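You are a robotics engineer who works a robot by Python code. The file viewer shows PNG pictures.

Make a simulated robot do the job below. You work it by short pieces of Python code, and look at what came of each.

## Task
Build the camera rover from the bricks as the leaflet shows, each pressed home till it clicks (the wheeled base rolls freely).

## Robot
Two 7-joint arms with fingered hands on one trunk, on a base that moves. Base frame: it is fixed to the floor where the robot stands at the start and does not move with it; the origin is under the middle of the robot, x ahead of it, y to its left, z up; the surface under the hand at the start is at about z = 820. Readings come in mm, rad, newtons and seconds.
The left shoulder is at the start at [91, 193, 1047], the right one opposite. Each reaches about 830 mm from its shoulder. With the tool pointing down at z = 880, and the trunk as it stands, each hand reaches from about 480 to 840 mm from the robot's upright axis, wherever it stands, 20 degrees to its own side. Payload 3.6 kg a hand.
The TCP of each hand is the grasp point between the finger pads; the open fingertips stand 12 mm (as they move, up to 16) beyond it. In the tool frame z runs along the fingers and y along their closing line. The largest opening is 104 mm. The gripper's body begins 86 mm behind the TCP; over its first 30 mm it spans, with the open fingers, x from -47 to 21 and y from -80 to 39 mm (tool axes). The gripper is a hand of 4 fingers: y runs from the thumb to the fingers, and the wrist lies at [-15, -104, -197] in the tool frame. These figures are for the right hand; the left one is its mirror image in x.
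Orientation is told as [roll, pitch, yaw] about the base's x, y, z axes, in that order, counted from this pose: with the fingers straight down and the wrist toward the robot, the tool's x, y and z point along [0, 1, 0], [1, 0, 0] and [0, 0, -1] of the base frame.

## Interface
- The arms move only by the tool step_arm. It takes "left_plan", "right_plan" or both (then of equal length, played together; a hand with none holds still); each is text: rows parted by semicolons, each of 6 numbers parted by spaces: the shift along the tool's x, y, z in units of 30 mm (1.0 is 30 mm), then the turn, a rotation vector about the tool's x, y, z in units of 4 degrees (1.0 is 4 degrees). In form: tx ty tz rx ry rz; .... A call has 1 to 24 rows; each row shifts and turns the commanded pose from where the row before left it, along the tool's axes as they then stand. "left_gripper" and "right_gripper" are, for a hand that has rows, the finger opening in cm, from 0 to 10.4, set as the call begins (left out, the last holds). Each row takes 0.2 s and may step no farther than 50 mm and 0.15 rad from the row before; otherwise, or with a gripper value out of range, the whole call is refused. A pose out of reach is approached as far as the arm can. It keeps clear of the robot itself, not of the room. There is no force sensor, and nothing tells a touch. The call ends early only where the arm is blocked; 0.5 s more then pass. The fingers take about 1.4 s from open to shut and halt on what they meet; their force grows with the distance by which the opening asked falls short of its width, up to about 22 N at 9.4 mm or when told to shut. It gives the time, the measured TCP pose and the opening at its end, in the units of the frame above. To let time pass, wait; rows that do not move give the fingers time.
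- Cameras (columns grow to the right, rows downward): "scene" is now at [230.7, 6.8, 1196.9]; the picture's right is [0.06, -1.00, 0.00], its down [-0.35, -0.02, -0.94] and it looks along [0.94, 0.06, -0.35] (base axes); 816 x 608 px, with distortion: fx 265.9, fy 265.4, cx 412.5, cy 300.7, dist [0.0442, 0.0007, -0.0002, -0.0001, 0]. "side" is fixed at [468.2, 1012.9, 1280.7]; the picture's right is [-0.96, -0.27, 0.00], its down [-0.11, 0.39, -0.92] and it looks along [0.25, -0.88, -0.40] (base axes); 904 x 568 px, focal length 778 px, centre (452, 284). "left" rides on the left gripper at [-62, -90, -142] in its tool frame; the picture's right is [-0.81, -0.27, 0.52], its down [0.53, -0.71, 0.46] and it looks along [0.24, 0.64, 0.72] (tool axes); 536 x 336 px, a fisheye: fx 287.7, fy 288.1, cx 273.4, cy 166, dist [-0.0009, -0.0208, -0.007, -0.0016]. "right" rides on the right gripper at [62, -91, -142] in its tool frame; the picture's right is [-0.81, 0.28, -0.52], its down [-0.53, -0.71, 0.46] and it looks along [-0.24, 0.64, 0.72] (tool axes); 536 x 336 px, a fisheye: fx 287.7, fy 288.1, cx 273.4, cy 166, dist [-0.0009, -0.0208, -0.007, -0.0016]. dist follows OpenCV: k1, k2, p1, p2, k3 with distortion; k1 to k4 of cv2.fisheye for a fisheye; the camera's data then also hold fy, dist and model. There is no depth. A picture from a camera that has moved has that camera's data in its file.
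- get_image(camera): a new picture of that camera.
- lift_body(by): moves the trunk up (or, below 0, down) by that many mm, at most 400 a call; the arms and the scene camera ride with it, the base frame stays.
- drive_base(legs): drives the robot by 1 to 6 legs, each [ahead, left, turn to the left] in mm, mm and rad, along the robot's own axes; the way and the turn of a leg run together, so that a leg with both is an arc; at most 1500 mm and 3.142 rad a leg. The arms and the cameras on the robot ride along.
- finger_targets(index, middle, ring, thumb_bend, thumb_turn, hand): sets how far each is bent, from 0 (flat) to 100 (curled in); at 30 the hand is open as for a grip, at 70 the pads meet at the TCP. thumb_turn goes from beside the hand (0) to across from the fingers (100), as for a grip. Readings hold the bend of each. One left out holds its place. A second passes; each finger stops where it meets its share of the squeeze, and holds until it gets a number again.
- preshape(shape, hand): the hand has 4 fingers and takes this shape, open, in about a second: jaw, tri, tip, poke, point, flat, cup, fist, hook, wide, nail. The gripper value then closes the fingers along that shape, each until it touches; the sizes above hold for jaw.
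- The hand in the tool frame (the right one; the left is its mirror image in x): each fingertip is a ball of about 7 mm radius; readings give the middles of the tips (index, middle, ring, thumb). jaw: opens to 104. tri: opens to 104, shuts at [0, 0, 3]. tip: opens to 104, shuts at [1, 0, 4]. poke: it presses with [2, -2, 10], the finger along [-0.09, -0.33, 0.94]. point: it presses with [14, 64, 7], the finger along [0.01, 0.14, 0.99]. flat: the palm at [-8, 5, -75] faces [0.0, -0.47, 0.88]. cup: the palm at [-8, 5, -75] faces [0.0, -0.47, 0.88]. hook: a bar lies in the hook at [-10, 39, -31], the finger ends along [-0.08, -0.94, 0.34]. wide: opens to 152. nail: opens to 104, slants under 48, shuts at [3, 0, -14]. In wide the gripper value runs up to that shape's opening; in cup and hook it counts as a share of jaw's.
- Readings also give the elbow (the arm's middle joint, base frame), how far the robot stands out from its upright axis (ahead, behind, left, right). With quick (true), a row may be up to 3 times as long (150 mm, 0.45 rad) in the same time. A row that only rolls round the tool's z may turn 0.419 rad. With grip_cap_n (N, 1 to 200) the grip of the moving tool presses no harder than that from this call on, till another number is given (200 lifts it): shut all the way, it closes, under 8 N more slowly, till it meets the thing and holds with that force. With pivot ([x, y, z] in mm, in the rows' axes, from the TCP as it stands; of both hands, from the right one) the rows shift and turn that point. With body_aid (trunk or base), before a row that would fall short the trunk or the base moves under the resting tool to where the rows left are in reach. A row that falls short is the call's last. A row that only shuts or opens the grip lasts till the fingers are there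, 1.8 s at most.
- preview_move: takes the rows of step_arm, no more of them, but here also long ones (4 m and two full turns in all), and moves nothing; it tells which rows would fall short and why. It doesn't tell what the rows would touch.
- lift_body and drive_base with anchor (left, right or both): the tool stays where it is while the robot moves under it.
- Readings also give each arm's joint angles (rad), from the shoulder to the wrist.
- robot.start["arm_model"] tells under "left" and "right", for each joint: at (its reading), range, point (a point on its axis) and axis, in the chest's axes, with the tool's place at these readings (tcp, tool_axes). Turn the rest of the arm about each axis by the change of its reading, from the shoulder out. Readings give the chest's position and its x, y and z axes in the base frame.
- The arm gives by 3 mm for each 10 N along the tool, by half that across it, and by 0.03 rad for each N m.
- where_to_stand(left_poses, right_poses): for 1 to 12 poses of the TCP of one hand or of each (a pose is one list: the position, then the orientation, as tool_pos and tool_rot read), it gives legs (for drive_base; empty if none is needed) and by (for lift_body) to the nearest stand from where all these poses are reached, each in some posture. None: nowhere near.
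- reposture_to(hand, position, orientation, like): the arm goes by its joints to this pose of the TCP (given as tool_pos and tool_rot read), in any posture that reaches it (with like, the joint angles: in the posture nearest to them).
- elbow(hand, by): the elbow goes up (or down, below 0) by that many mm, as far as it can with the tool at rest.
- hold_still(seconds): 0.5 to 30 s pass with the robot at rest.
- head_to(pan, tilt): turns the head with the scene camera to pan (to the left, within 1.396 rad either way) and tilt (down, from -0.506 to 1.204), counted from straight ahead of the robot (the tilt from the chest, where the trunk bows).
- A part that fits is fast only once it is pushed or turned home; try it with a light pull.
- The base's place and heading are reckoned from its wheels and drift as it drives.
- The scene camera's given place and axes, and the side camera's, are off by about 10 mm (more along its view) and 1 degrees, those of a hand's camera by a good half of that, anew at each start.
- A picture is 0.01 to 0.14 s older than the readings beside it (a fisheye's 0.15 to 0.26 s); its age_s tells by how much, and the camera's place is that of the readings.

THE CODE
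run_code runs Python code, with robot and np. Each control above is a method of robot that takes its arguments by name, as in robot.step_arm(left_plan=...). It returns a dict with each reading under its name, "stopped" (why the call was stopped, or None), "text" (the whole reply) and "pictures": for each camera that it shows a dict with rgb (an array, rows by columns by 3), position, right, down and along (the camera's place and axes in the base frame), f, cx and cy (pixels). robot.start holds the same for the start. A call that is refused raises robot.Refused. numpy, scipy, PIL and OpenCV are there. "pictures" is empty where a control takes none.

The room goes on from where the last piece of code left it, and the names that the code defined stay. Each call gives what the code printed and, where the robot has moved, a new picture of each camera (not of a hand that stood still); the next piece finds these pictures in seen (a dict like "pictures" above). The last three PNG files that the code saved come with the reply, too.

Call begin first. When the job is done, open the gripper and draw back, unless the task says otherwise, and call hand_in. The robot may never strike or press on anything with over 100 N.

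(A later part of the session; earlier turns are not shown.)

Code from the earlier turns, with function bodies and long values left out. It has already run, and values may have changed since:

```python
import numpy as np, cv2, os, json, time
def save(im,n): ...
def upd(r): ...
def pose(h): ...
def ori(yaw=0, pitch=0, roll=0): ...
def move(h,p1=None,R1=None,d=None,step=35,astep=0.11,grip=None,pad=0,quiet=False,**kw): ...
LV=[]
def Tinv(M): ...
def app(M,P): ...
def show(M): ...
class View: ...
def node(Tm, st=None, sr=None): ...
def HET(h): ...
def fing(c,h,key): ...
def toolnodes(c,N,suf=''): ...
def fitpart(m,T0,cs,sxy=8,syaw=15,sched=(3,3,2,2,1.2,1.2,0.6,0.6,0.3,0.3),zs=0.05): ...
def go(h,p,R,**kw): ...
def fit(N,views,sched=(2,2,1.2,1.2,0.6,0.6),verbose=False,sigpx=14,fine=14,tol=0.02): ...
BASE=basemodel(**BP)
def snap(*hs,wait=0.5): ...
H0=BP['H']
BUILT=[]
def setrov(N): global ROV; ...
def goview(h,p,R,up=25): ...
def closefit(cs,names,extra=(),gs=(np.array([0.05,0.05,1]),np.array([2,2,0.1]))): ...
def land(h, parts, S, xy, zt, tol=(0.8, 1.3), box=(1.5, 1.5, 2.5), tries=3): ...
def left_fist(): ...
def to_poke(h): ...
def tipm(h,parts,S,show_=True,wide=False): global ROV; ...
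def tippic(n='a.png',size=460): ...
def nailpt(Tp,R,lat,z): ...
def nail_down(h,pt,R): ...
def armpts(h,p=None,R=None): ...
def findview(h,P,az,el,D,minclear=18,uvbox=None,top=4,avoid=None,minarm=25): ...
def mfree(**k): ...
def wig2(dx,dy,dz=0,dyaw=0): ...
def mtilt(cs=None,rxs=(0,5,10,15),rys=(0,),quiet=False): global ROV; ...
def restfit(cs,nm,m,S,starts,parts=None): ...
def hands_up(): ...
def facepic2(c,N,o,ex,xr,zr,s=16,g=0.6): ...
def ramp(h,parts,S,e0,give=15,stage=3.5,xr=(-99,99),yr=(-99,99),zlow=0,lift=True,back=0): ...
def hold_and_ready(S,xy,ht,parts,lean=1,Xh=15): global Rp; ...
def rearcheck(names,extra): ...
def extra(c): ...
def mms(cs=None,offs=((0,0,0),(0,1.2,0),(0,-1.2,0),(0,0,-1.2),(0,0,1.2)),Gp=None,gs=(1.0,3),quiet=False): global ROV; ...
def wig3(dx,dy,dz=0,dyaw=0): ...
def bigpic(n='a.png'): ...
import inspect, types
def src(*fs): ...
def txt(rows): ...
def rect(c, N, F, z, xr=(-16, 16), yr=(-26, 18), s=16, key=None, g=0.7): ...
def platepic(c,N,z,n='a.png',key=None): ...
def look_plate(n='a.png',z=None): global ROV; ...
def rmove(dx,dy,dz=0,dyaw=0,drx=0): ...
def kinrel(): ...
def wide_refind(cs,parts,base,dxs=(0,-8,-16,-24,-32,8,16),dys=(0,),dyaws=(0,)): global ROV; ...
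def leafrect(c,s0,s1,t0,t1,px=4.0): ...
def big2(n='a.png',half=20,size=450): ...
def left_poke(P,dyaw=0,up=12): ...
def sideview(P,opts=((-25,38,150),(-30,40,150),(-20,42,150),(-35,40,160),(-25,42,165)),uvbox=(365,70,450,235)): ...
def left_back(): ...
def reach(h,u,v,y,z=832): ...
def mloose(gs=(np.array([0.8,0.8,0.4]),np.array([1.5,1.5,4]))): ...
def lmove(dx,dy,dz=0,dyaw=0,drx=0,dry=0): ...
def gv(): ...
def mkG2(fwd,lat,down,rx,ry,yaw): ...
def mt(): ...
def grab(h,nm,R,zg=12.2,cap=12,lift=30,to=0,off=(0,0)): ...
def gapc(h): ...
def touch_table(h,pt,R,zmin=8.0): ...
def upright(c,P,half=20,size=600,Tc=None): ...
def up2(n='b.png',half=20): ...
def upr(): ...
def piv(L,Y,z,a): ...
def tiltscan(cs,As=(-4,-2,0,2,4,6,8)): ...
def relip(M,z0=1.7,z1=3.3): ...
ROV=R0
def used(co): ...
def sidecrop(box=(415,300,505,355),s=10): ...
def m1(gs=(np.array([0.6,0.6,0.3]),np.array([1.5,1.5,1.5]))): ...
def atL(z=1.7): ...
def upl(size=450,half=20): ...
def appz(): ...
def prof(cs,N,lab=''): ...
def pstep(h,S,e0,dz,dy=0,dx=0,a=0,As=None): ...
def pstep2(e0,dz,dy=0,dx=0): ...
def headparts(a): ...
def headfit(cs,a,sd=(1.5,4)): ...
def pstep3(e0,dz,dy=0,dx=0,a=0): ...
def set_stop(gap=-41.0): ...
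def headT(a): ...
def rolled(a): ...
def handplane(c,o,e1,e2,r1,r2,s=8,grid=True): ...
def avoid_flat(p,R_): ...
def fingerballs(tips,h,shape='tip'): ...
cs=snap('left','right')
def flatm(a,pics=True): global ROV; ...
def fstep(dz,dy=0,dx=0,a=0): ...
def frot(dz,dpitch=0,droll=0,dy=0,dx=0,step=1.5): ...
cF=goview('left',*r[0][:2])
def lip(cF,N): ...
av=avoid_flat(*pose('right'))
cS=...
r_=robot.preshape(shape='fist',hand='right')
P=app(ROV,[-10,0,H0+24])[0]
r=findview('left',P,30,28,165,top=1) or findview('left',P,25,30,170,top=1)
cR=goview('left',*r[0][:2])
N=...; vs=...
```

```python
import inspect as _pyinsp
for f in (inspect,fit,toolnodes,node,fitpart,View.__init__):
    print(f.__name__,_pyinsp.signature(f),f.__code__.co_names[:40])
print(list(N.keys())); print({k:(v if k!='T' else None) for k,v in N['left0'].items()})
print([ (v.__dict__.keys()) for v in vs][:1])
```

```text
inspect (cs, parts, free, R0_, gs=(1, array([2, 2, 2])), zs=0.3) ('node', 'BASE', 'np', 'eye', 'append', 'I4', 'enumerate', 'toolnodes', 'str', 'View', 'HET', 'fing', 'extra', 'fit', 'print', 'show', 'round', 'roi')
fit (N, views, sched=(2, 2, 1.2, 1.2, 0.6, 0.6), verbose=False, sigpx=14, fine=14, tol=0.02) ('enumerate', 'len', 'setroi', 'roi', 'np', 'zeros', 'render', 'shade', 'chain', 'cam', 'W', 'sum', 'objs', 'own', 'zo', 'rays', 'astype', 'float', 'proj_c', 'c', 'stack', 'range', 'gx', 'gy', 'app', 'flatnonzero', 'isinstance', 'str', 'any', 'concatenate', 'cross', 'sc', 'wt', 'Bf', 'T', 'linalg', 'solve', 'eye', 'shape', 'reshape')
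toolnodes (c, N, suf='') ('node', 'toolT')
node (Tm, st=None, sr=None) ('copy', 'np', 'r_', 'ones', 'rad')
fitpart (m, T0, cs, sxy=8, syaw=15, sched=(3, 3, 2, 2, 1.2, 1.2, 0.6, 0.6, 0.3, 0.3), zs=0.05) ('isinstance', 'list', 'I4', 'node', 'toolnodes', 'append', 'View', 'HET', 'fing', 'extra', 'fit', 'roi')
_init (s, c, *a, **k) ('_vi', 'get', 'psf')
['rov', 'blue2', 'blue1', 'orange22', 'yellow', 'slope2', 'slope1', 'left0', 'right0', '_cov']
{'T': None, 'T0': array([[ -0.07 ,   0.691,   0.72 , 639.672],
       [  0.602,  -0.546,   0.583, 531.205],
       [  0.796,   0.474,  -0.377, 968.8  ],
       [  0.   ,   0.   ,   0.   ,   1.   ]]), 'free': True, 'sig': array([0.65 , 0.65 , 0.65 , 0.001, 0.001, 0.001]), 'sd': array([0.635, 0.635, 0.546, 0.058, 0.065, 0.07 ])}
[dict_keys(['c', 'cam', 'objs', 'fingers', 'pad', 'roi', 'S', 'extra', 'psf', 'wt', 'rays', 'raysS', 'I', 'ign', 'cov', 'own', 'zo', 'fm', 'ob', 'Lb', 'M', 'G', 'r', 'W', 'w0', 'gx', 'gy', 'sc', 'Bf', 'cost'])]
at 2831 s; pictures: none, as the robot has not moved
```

```python
def mastfit(c,names):
    grp=[(m,L) for n,m,L in BUILT if n in names]; rest=BASE+[(m,L) for n,m,L in BUILT if n not in names]
    N0,_,_=fitpart(BASE+[(m,L) for _,m,L in BUILT],ROV,[c],sxy=4,syaw=3,sched=(4,3,2,1.2),zs=1.0)
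    N={'rov':node(N0['o']['T'],[4,4,4],[2,2,2])}; toolnodes(c,N); N['hd']=node(np.eye(4),[0.02,0.02,1],[0.02,0.02,0.02])
    vs=[View(c,[c['name'],HET(c['name'])],[(['rov'],rest),(['rov','hd'],grp)],fing(c,'left','left')+fing(c,'right','right'),extra=extra(c),pad=10,S=3)]
    fit(N,vs,(2,1.2,1.2,0.6,0.6,0.3),fine=8); return round(float(N['hd']['T'][2,3]),2),np.round(N['hd']['sd'][2],2),show(Tinv(ROV)@N['rov']['T']).round(2)
for nm,c in(('front',cF),('side',cS),('rear',cR)):
    print(nm,'mast',mastfit(c,['grey1','grey2','yellow','slope1','slope2']))
    print(nm,'orange',mastfit(c,['orange22']))
```

```text
front mast (0.25, np.float64(0.04), array([-1.54,  0.03, -0.23, -0.09,  0.05, -0.48]))
front orange (0.2, np.float64(0.09), array([-1.08,  0.29,  0.02, -0.04, -0.19, -0.34]))
side mast (0.22, np.float64(0.05), array([-1.18, -0.53, -0.42,  0.06,  0.2 , -0.68]))
side orange (0.12, np.float64(0.06), array([-1.07, -0.23, -0.26,  0.26,  0.1 , -0.66]))
rear mast (0.4, np.float64(0.05), array([-0.06, -0.4 , -0.49, -0.33, -0.09, -0.16]))
rear orange (-0.09, np.float64(0.04), array([-0.49,  0.1 , -0.07, -0.23, -0.17, -0.13]))
at 2831 s; pictures: none, as the robot has not moved
```

```python
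found={}
def scan(o,path,d=0):
    if isinstance(o,dict):
        if 'rgb' in o and 'name' in o:
            found.setdefault(id(o['rgb']),(path,o)); return
        if d<3 and len(o)<200:
            for k,v in o.items(): scan(v,path+'[%r]'%(k,),d+1)
    elif isinstance(o,(list,tuple)) and d<3 and len(o)<200:
        for i,v in enumerate(o): scan(v,path+'[%d]'%i,d+1)
for k,v in list(globals().items()):
    if k not in('found','seen') and not k.startswith('__'): scan(v,k)
print(len(found)); print(cF.keys())
for p_,o in found.values():
    if o['name']=='left': print(p_,o.get('t'),np.round(o['position']))
```

```text
61
dict_keys(['position', 'right', 'down', 'along', 'f', 'cx', 'cy', 'fy', 'dist', 'model', 'age_s', 'rgb', 'name', 'cmd', 'meas', 't', 'tips', 'shape', 'gain'])
c 2831.4 [480. 461. 930.]
LP[0] 39.9 [ 464.  429. 1157.]
LP[1] 41.5 [ 549.  336. 1130.]
LP[2] 47.7 [ 425.  501. 1292.]
LV[0] 56.3 [ 599.  308. 1101.]
LV[1] 57.9 [ 596.  154. 1109.]
LV[2] 59.2 [527. 153. 999.]
LV[3] 60.6 [534. 306. 998.]
CV[0] 66.4 [ 397.  489. 1090.]
CV[1] 68.1 [ 410.  418. 1079.]
CV[2] 69.8 [ 419.  328. 1061.]
CV[3] 73.5 [ 283.  585. 1028.]
CV[4] 75.5 [ 381.  448. 1079.]
CV[5] 77.5 [ 466.  587. 1078.]
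CV[6] 79.0 [ 532.  609. 1079.]
CV[7] 81.4 [ 511.  507. 1120.]
CV[8] 83.4 [ 406.  640. 1097.]
CV[9] 85.1 [ 350.  495. 1177.]
CB[0] 120.0 [ 423.  518. 1000.]
CB[1] 122.1 [ 449.  652. 1001.]
CB[2] 123.9 [ 522.  588. 1041.]
cs[0] 2734.1 [530. 754. 926.]
c_[0] 2271.2 [664. 568. 980.]
JOB['cs'][0] 2536.8 [470. 602. 965.]
cs_[0] 340.5 [507. 522. 986.]
IN[0] 929.3 [ 499.  576. 1019.]
IN[1] 931.3 [443. 513. 991.]
IN[2] 933.9 [460. 680. 991.]
CL[0] 939.5 [570. 483. 916.]
cA 1584.6 [449. 581. 968.]
cv_[1] 1587.5 [ 489.  569. 1006.]
cv_[2] 1590.9 [471. 654. 952.]
cv_[3] 1593.3 [505. 657. 961.]
cF 2819.4 [577. 682. 918.]
FM['cs'][0] 2814.1 [526. 746. 926.]
cL 2781.2 [525. 744. 925.]
cS 2823.6 [480. 614. 932.]
at 2831 s; pictures: none, as the robot has not moved
```

```python
move('left',d=[-10,10,50])
go('left',[600,680,1030],ori(-25,-15),astep=0.09)
from PIL import Image
ims=[np.array(Image.fromarray(c['rgb']).resize((804,504),Image.LANCZOS)) for c in LV]
save(np.vstack([np.hstack(ims[:2]),np.hstack(ims[2:])]),'a.png')
```

```text
left [ 625.3  542.9 1017.7] [ 64.5 -28.3 -38.3] err [-9.4 -5.3 -7.3] [ 0.17 -0.52 -0.09] open 96.2 stop None t 2832.2
left [ 593.3  673.  1021.9] [  0.6 -15.2 -25.4] err [-6.7 -7.  -8.1] [ 0.4  -0.45 -0.23] open 96.2 stop None t 2835.0
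at 2835 s; pictures: scene, left, side, a.png
```

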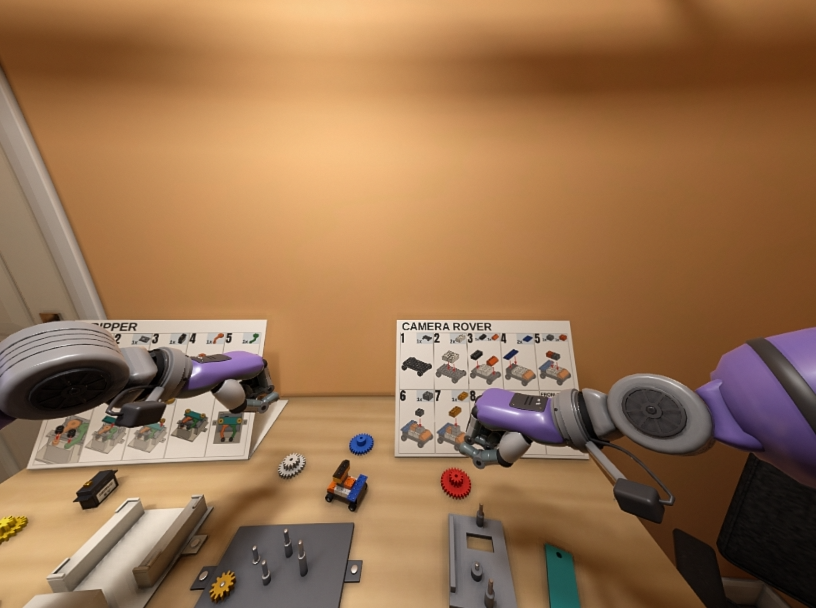

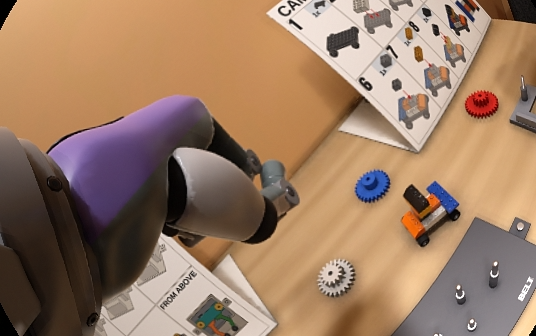

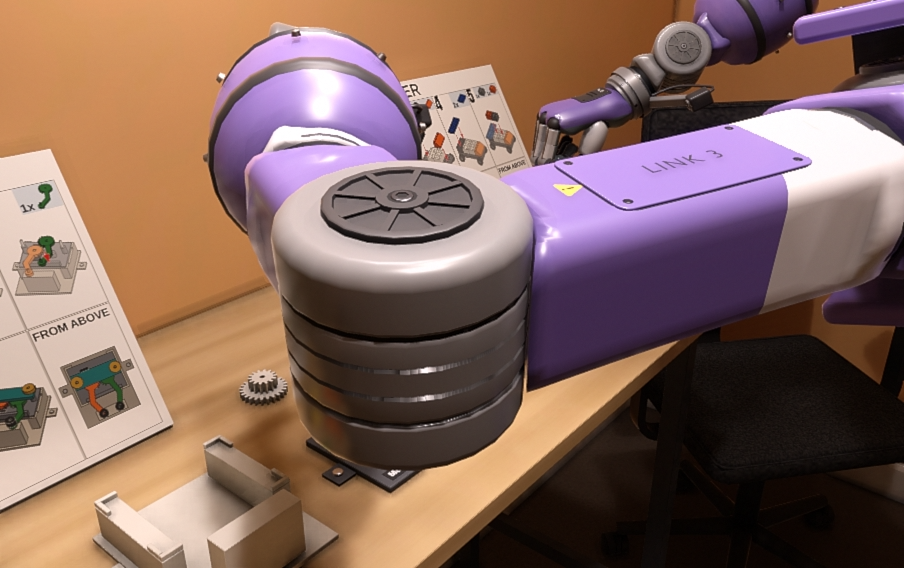

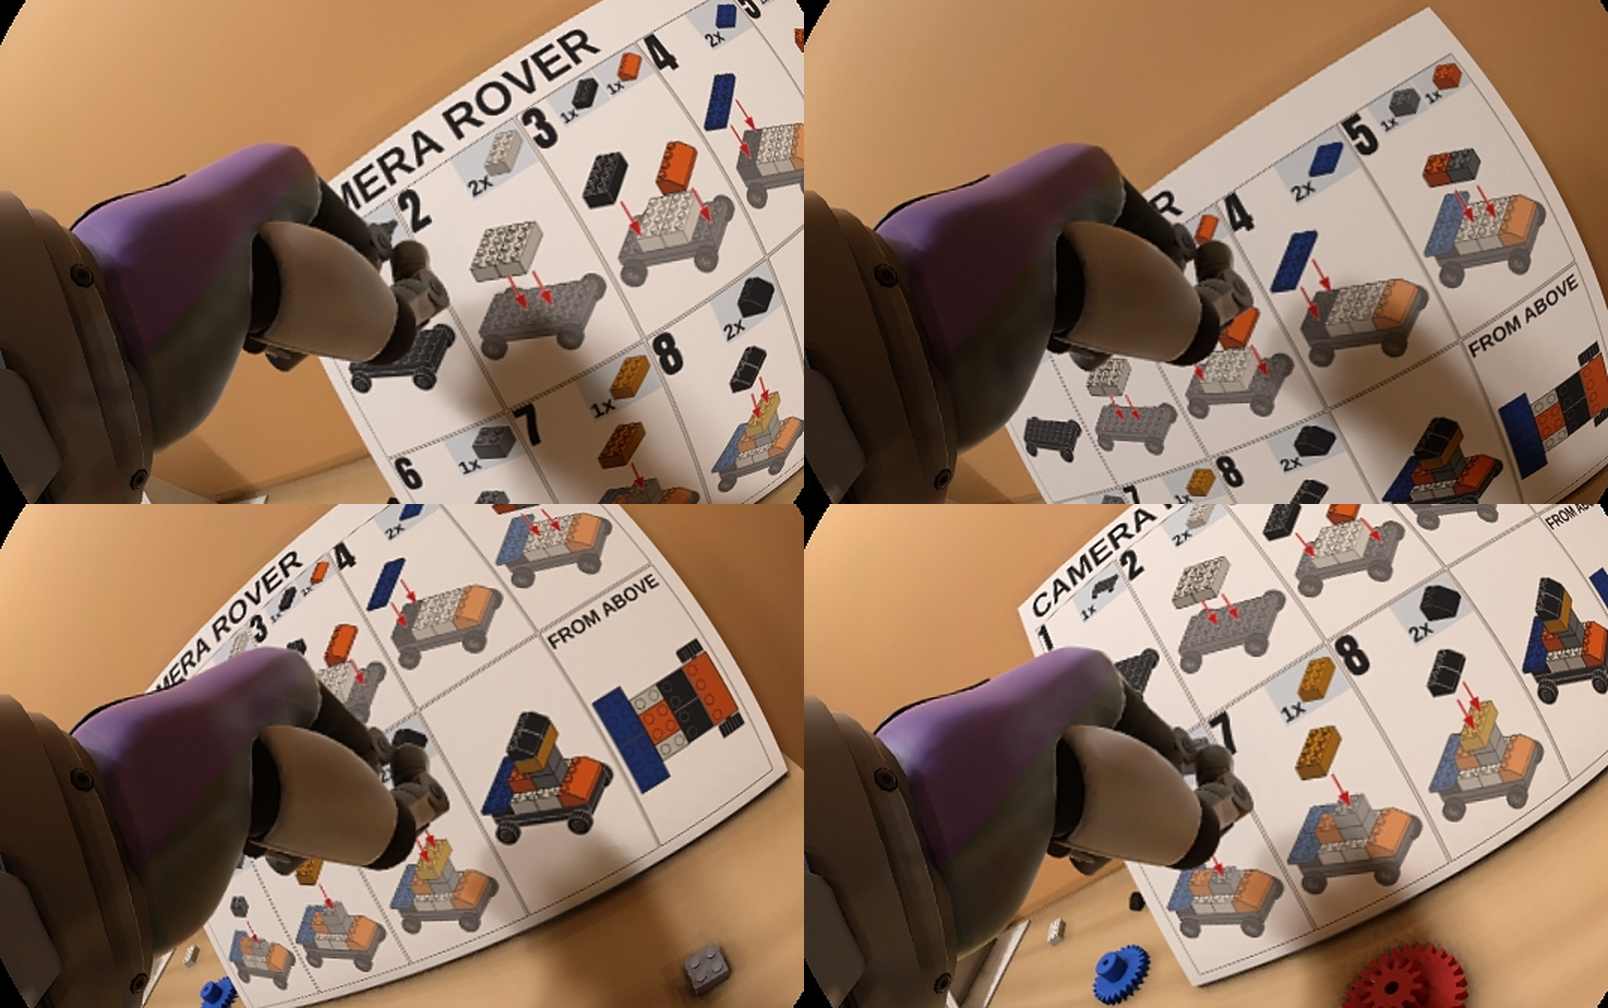

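```python
go('left',[530,730,1060],ori(-10,-15),astep=0.09)
go('right',[490,280,1060],ori(30,-15),astep=0.09)
for h in('left','right'):
    upd(robot.preshape(shape='tip',hand=h)); upd(robot.preshape(shape='jaw',hand=h))
r_=robot.step_arm(left_plan='0 0 0 0 0 0',right_plan='0 0 0 0 0 0',left_gripper=10.0,right_gripper=10.0); upd(r_)
r_=robot.hold_still(seconds=4); print(r_['text'][:900])
cs=snap('scene','side')
ims=[]
for c in cs:
    try: ims.append(upright(c,app(ROV,[0,0,30])[0],70,500))
    except Exception as ex: print(ex)
if ims: save(np.hstack(ims),'a.png')
```

```text
left [ 525.3  724.  1052.3] [  0.6 -15.3 -10.3] err [-4.7 -6.  -7.7] [ 0.49 -0.39 -0.11] open 96.2 stop None t 2836.2
Traceback (most recent call last):
  File "code379", line 2, in <module>
    go('right',[490,280,1060],ori(30,-15),astep=0.09)
    ~~^^^^^^^^^^^^^^^^^^^^^^^^^^^^^^^^^^^^^^^^^^^^^^^
RuntimeError: right hand would fall short: row 1, 2 (row 1: joint 3 at its end (1 is at the shoulder); short by 47.0 mm and 0.209 rad; another posture of the arm reaches the last pose; with body_aid the robot looks for a place from which the rows are in reach)
at 2836 s; pictures: scene, left, side
```

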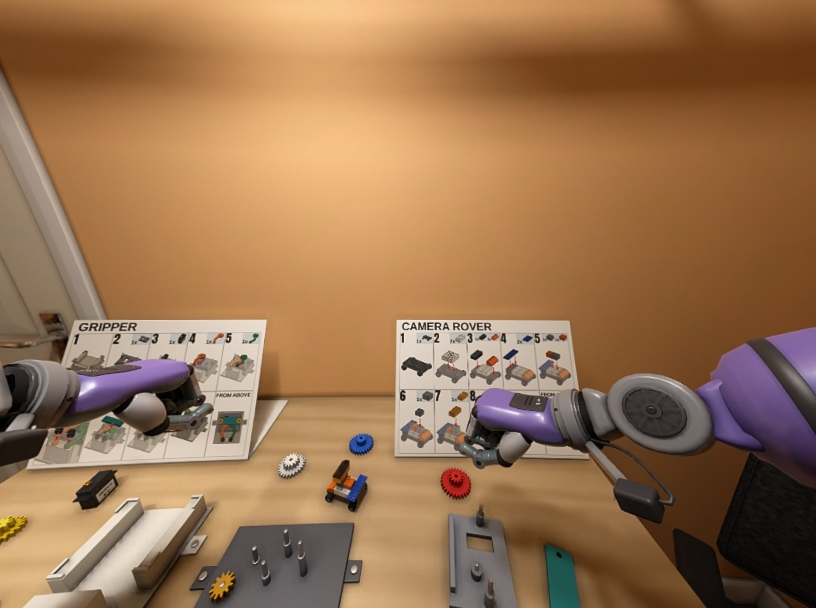

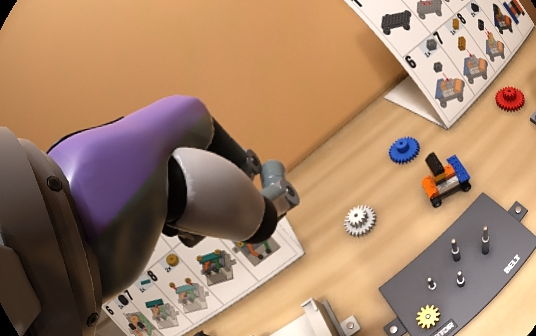

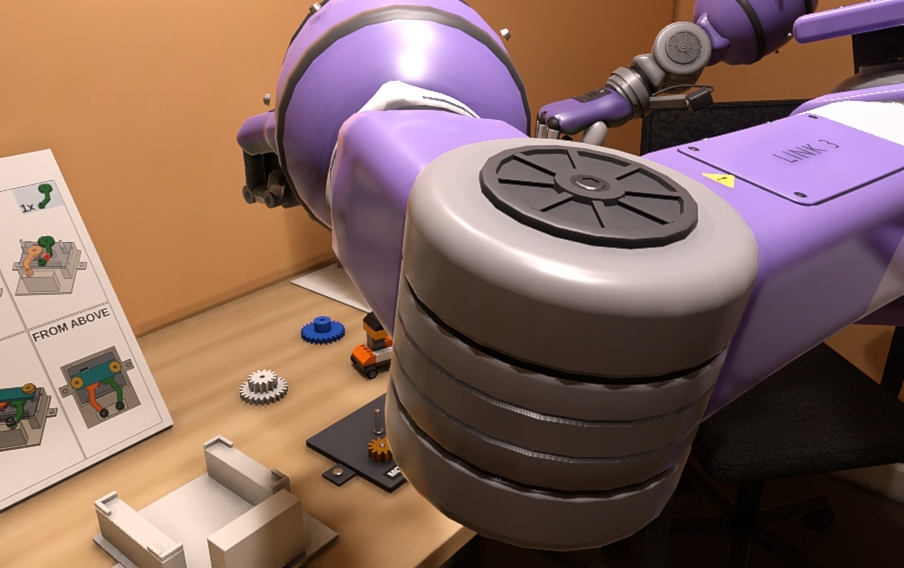

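```python
for h in('left','right'):
    upd(robot.preshape(shape='tip',hand=h)); upd(robot.preshape(shape='jaw',hand=h))
r_=robot.step_arm(left_plan='0 0 0 0 0 0',right_plan='0 0 0 0 0 0',left_gripper=10.0,right_gripper=10.0); upd(r_)
r_=robot.hold_still(seconds=4); print(r_['text'][:1200])
cs=snap('scene','left')
ims=[]
for c in cs:
    try: ims.append(upright(c,app(ROV,[0,0,30])[0],70,500))
    except Exception as ex: print(ex)
if ims: save(np.hstack(ims),'a.png')
```

```text
time_s: 2845.1
left_tool_pos: [770.2, 454.9, 1052.8]
left_tool_rot: [0.008, -0.268, -0.592]
left_opening: 99.5
left_shape: jaw
left_bend: [33.0, 32.0, 32.0, 32.0, 97.0]
left_fingertips: [[-5.9, 52.3, 5.2], [11.1, 57.0, 4.2], [27.0, 57.6, -0.1], [0.3, -58.5, 2.4]]
left_joint angles: [1.791, 1.541, -1.121, 2.26, 1.145, -0.955, 0.682]
left_elbow: [506.2, 798.4, 1171.7]
right_tool_pos: [621.6, 92.2, 995.9]
right_tool_rot: [-0.001, -0.354, 0.551]
right_opening: 95.8
right_shape: jaw
right_bend: [31.0, 31.0, 32.0, 35.0, 97.0]
right_fingertips: [[6.6, 57.0, 2.4], [-11.4, 56.9, 4.4], [-27.0, 57.5, 0.1], [0.0, -57.6, 2.7]]
right_joint angles: [2.784, 0.892, -2.574, 2.112, -0.735, 0.033, 2.498]
right_elbow: [257.3, -104.6, 1288.3]
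trunk travel left (down, up): [-401.0, 136.0]
robot x, y, heading: [209.8, 380.0, -0.415]
stands out: [559.0, 260.0, 570.0, 504.0]
chest position: [253.2, 356.1, 1178.3]
chest axes: [[0.8086, -0.3531, -0.4706], [0.4001, 0.9165, 0.0], [0.4313, -0.1883, 0.8823]]
head pan, tilt: [-0.002, 0.3]
at 2846 s; pictures: scene, left, side, a.png
```

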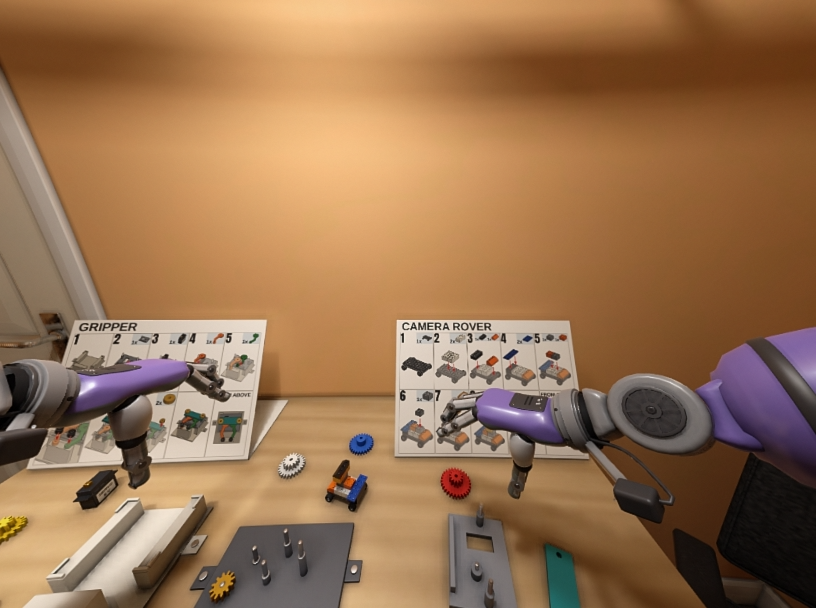

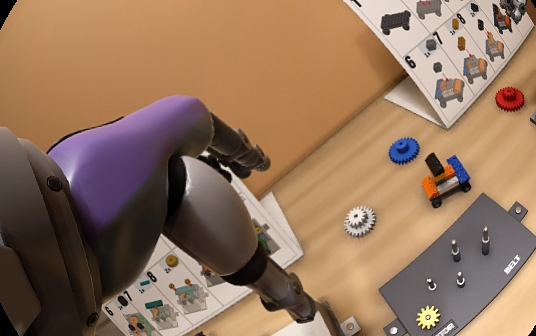

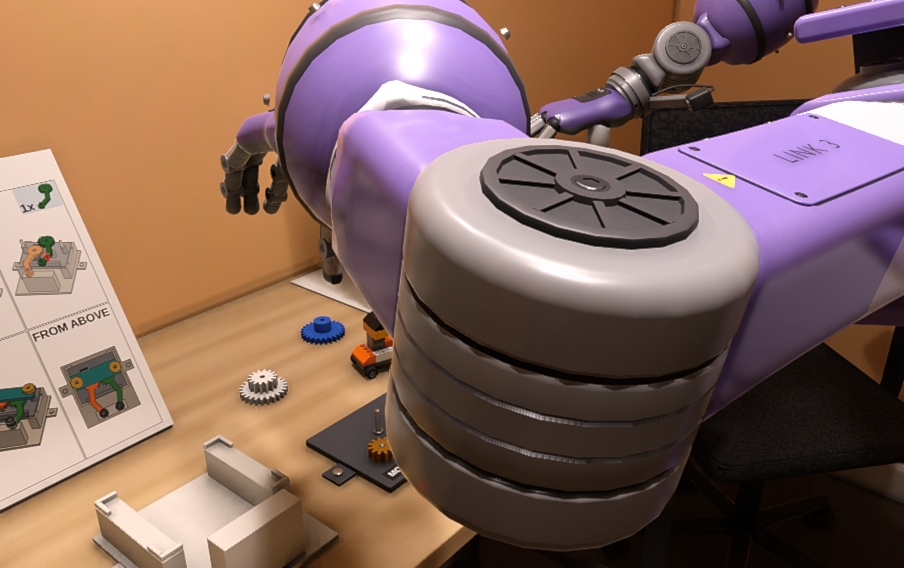

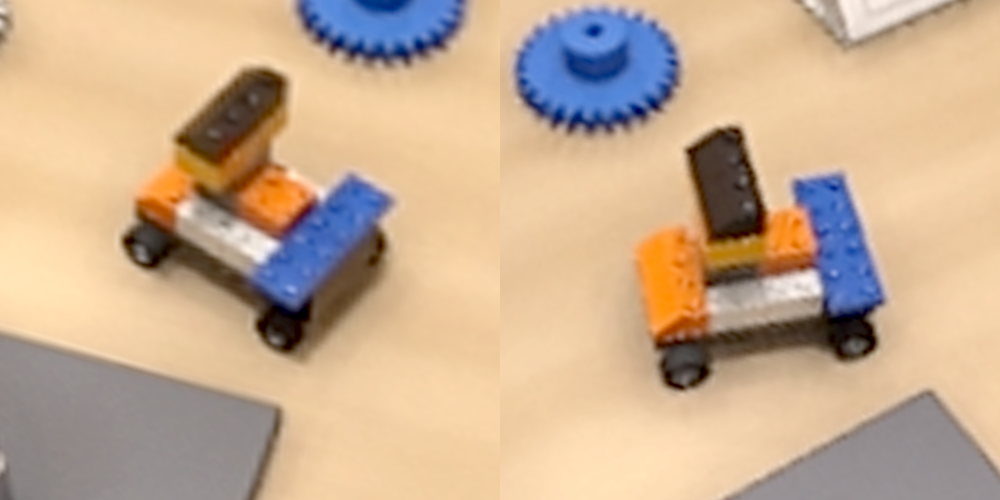

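Request:
hand_in()

```text
Handed in.
```

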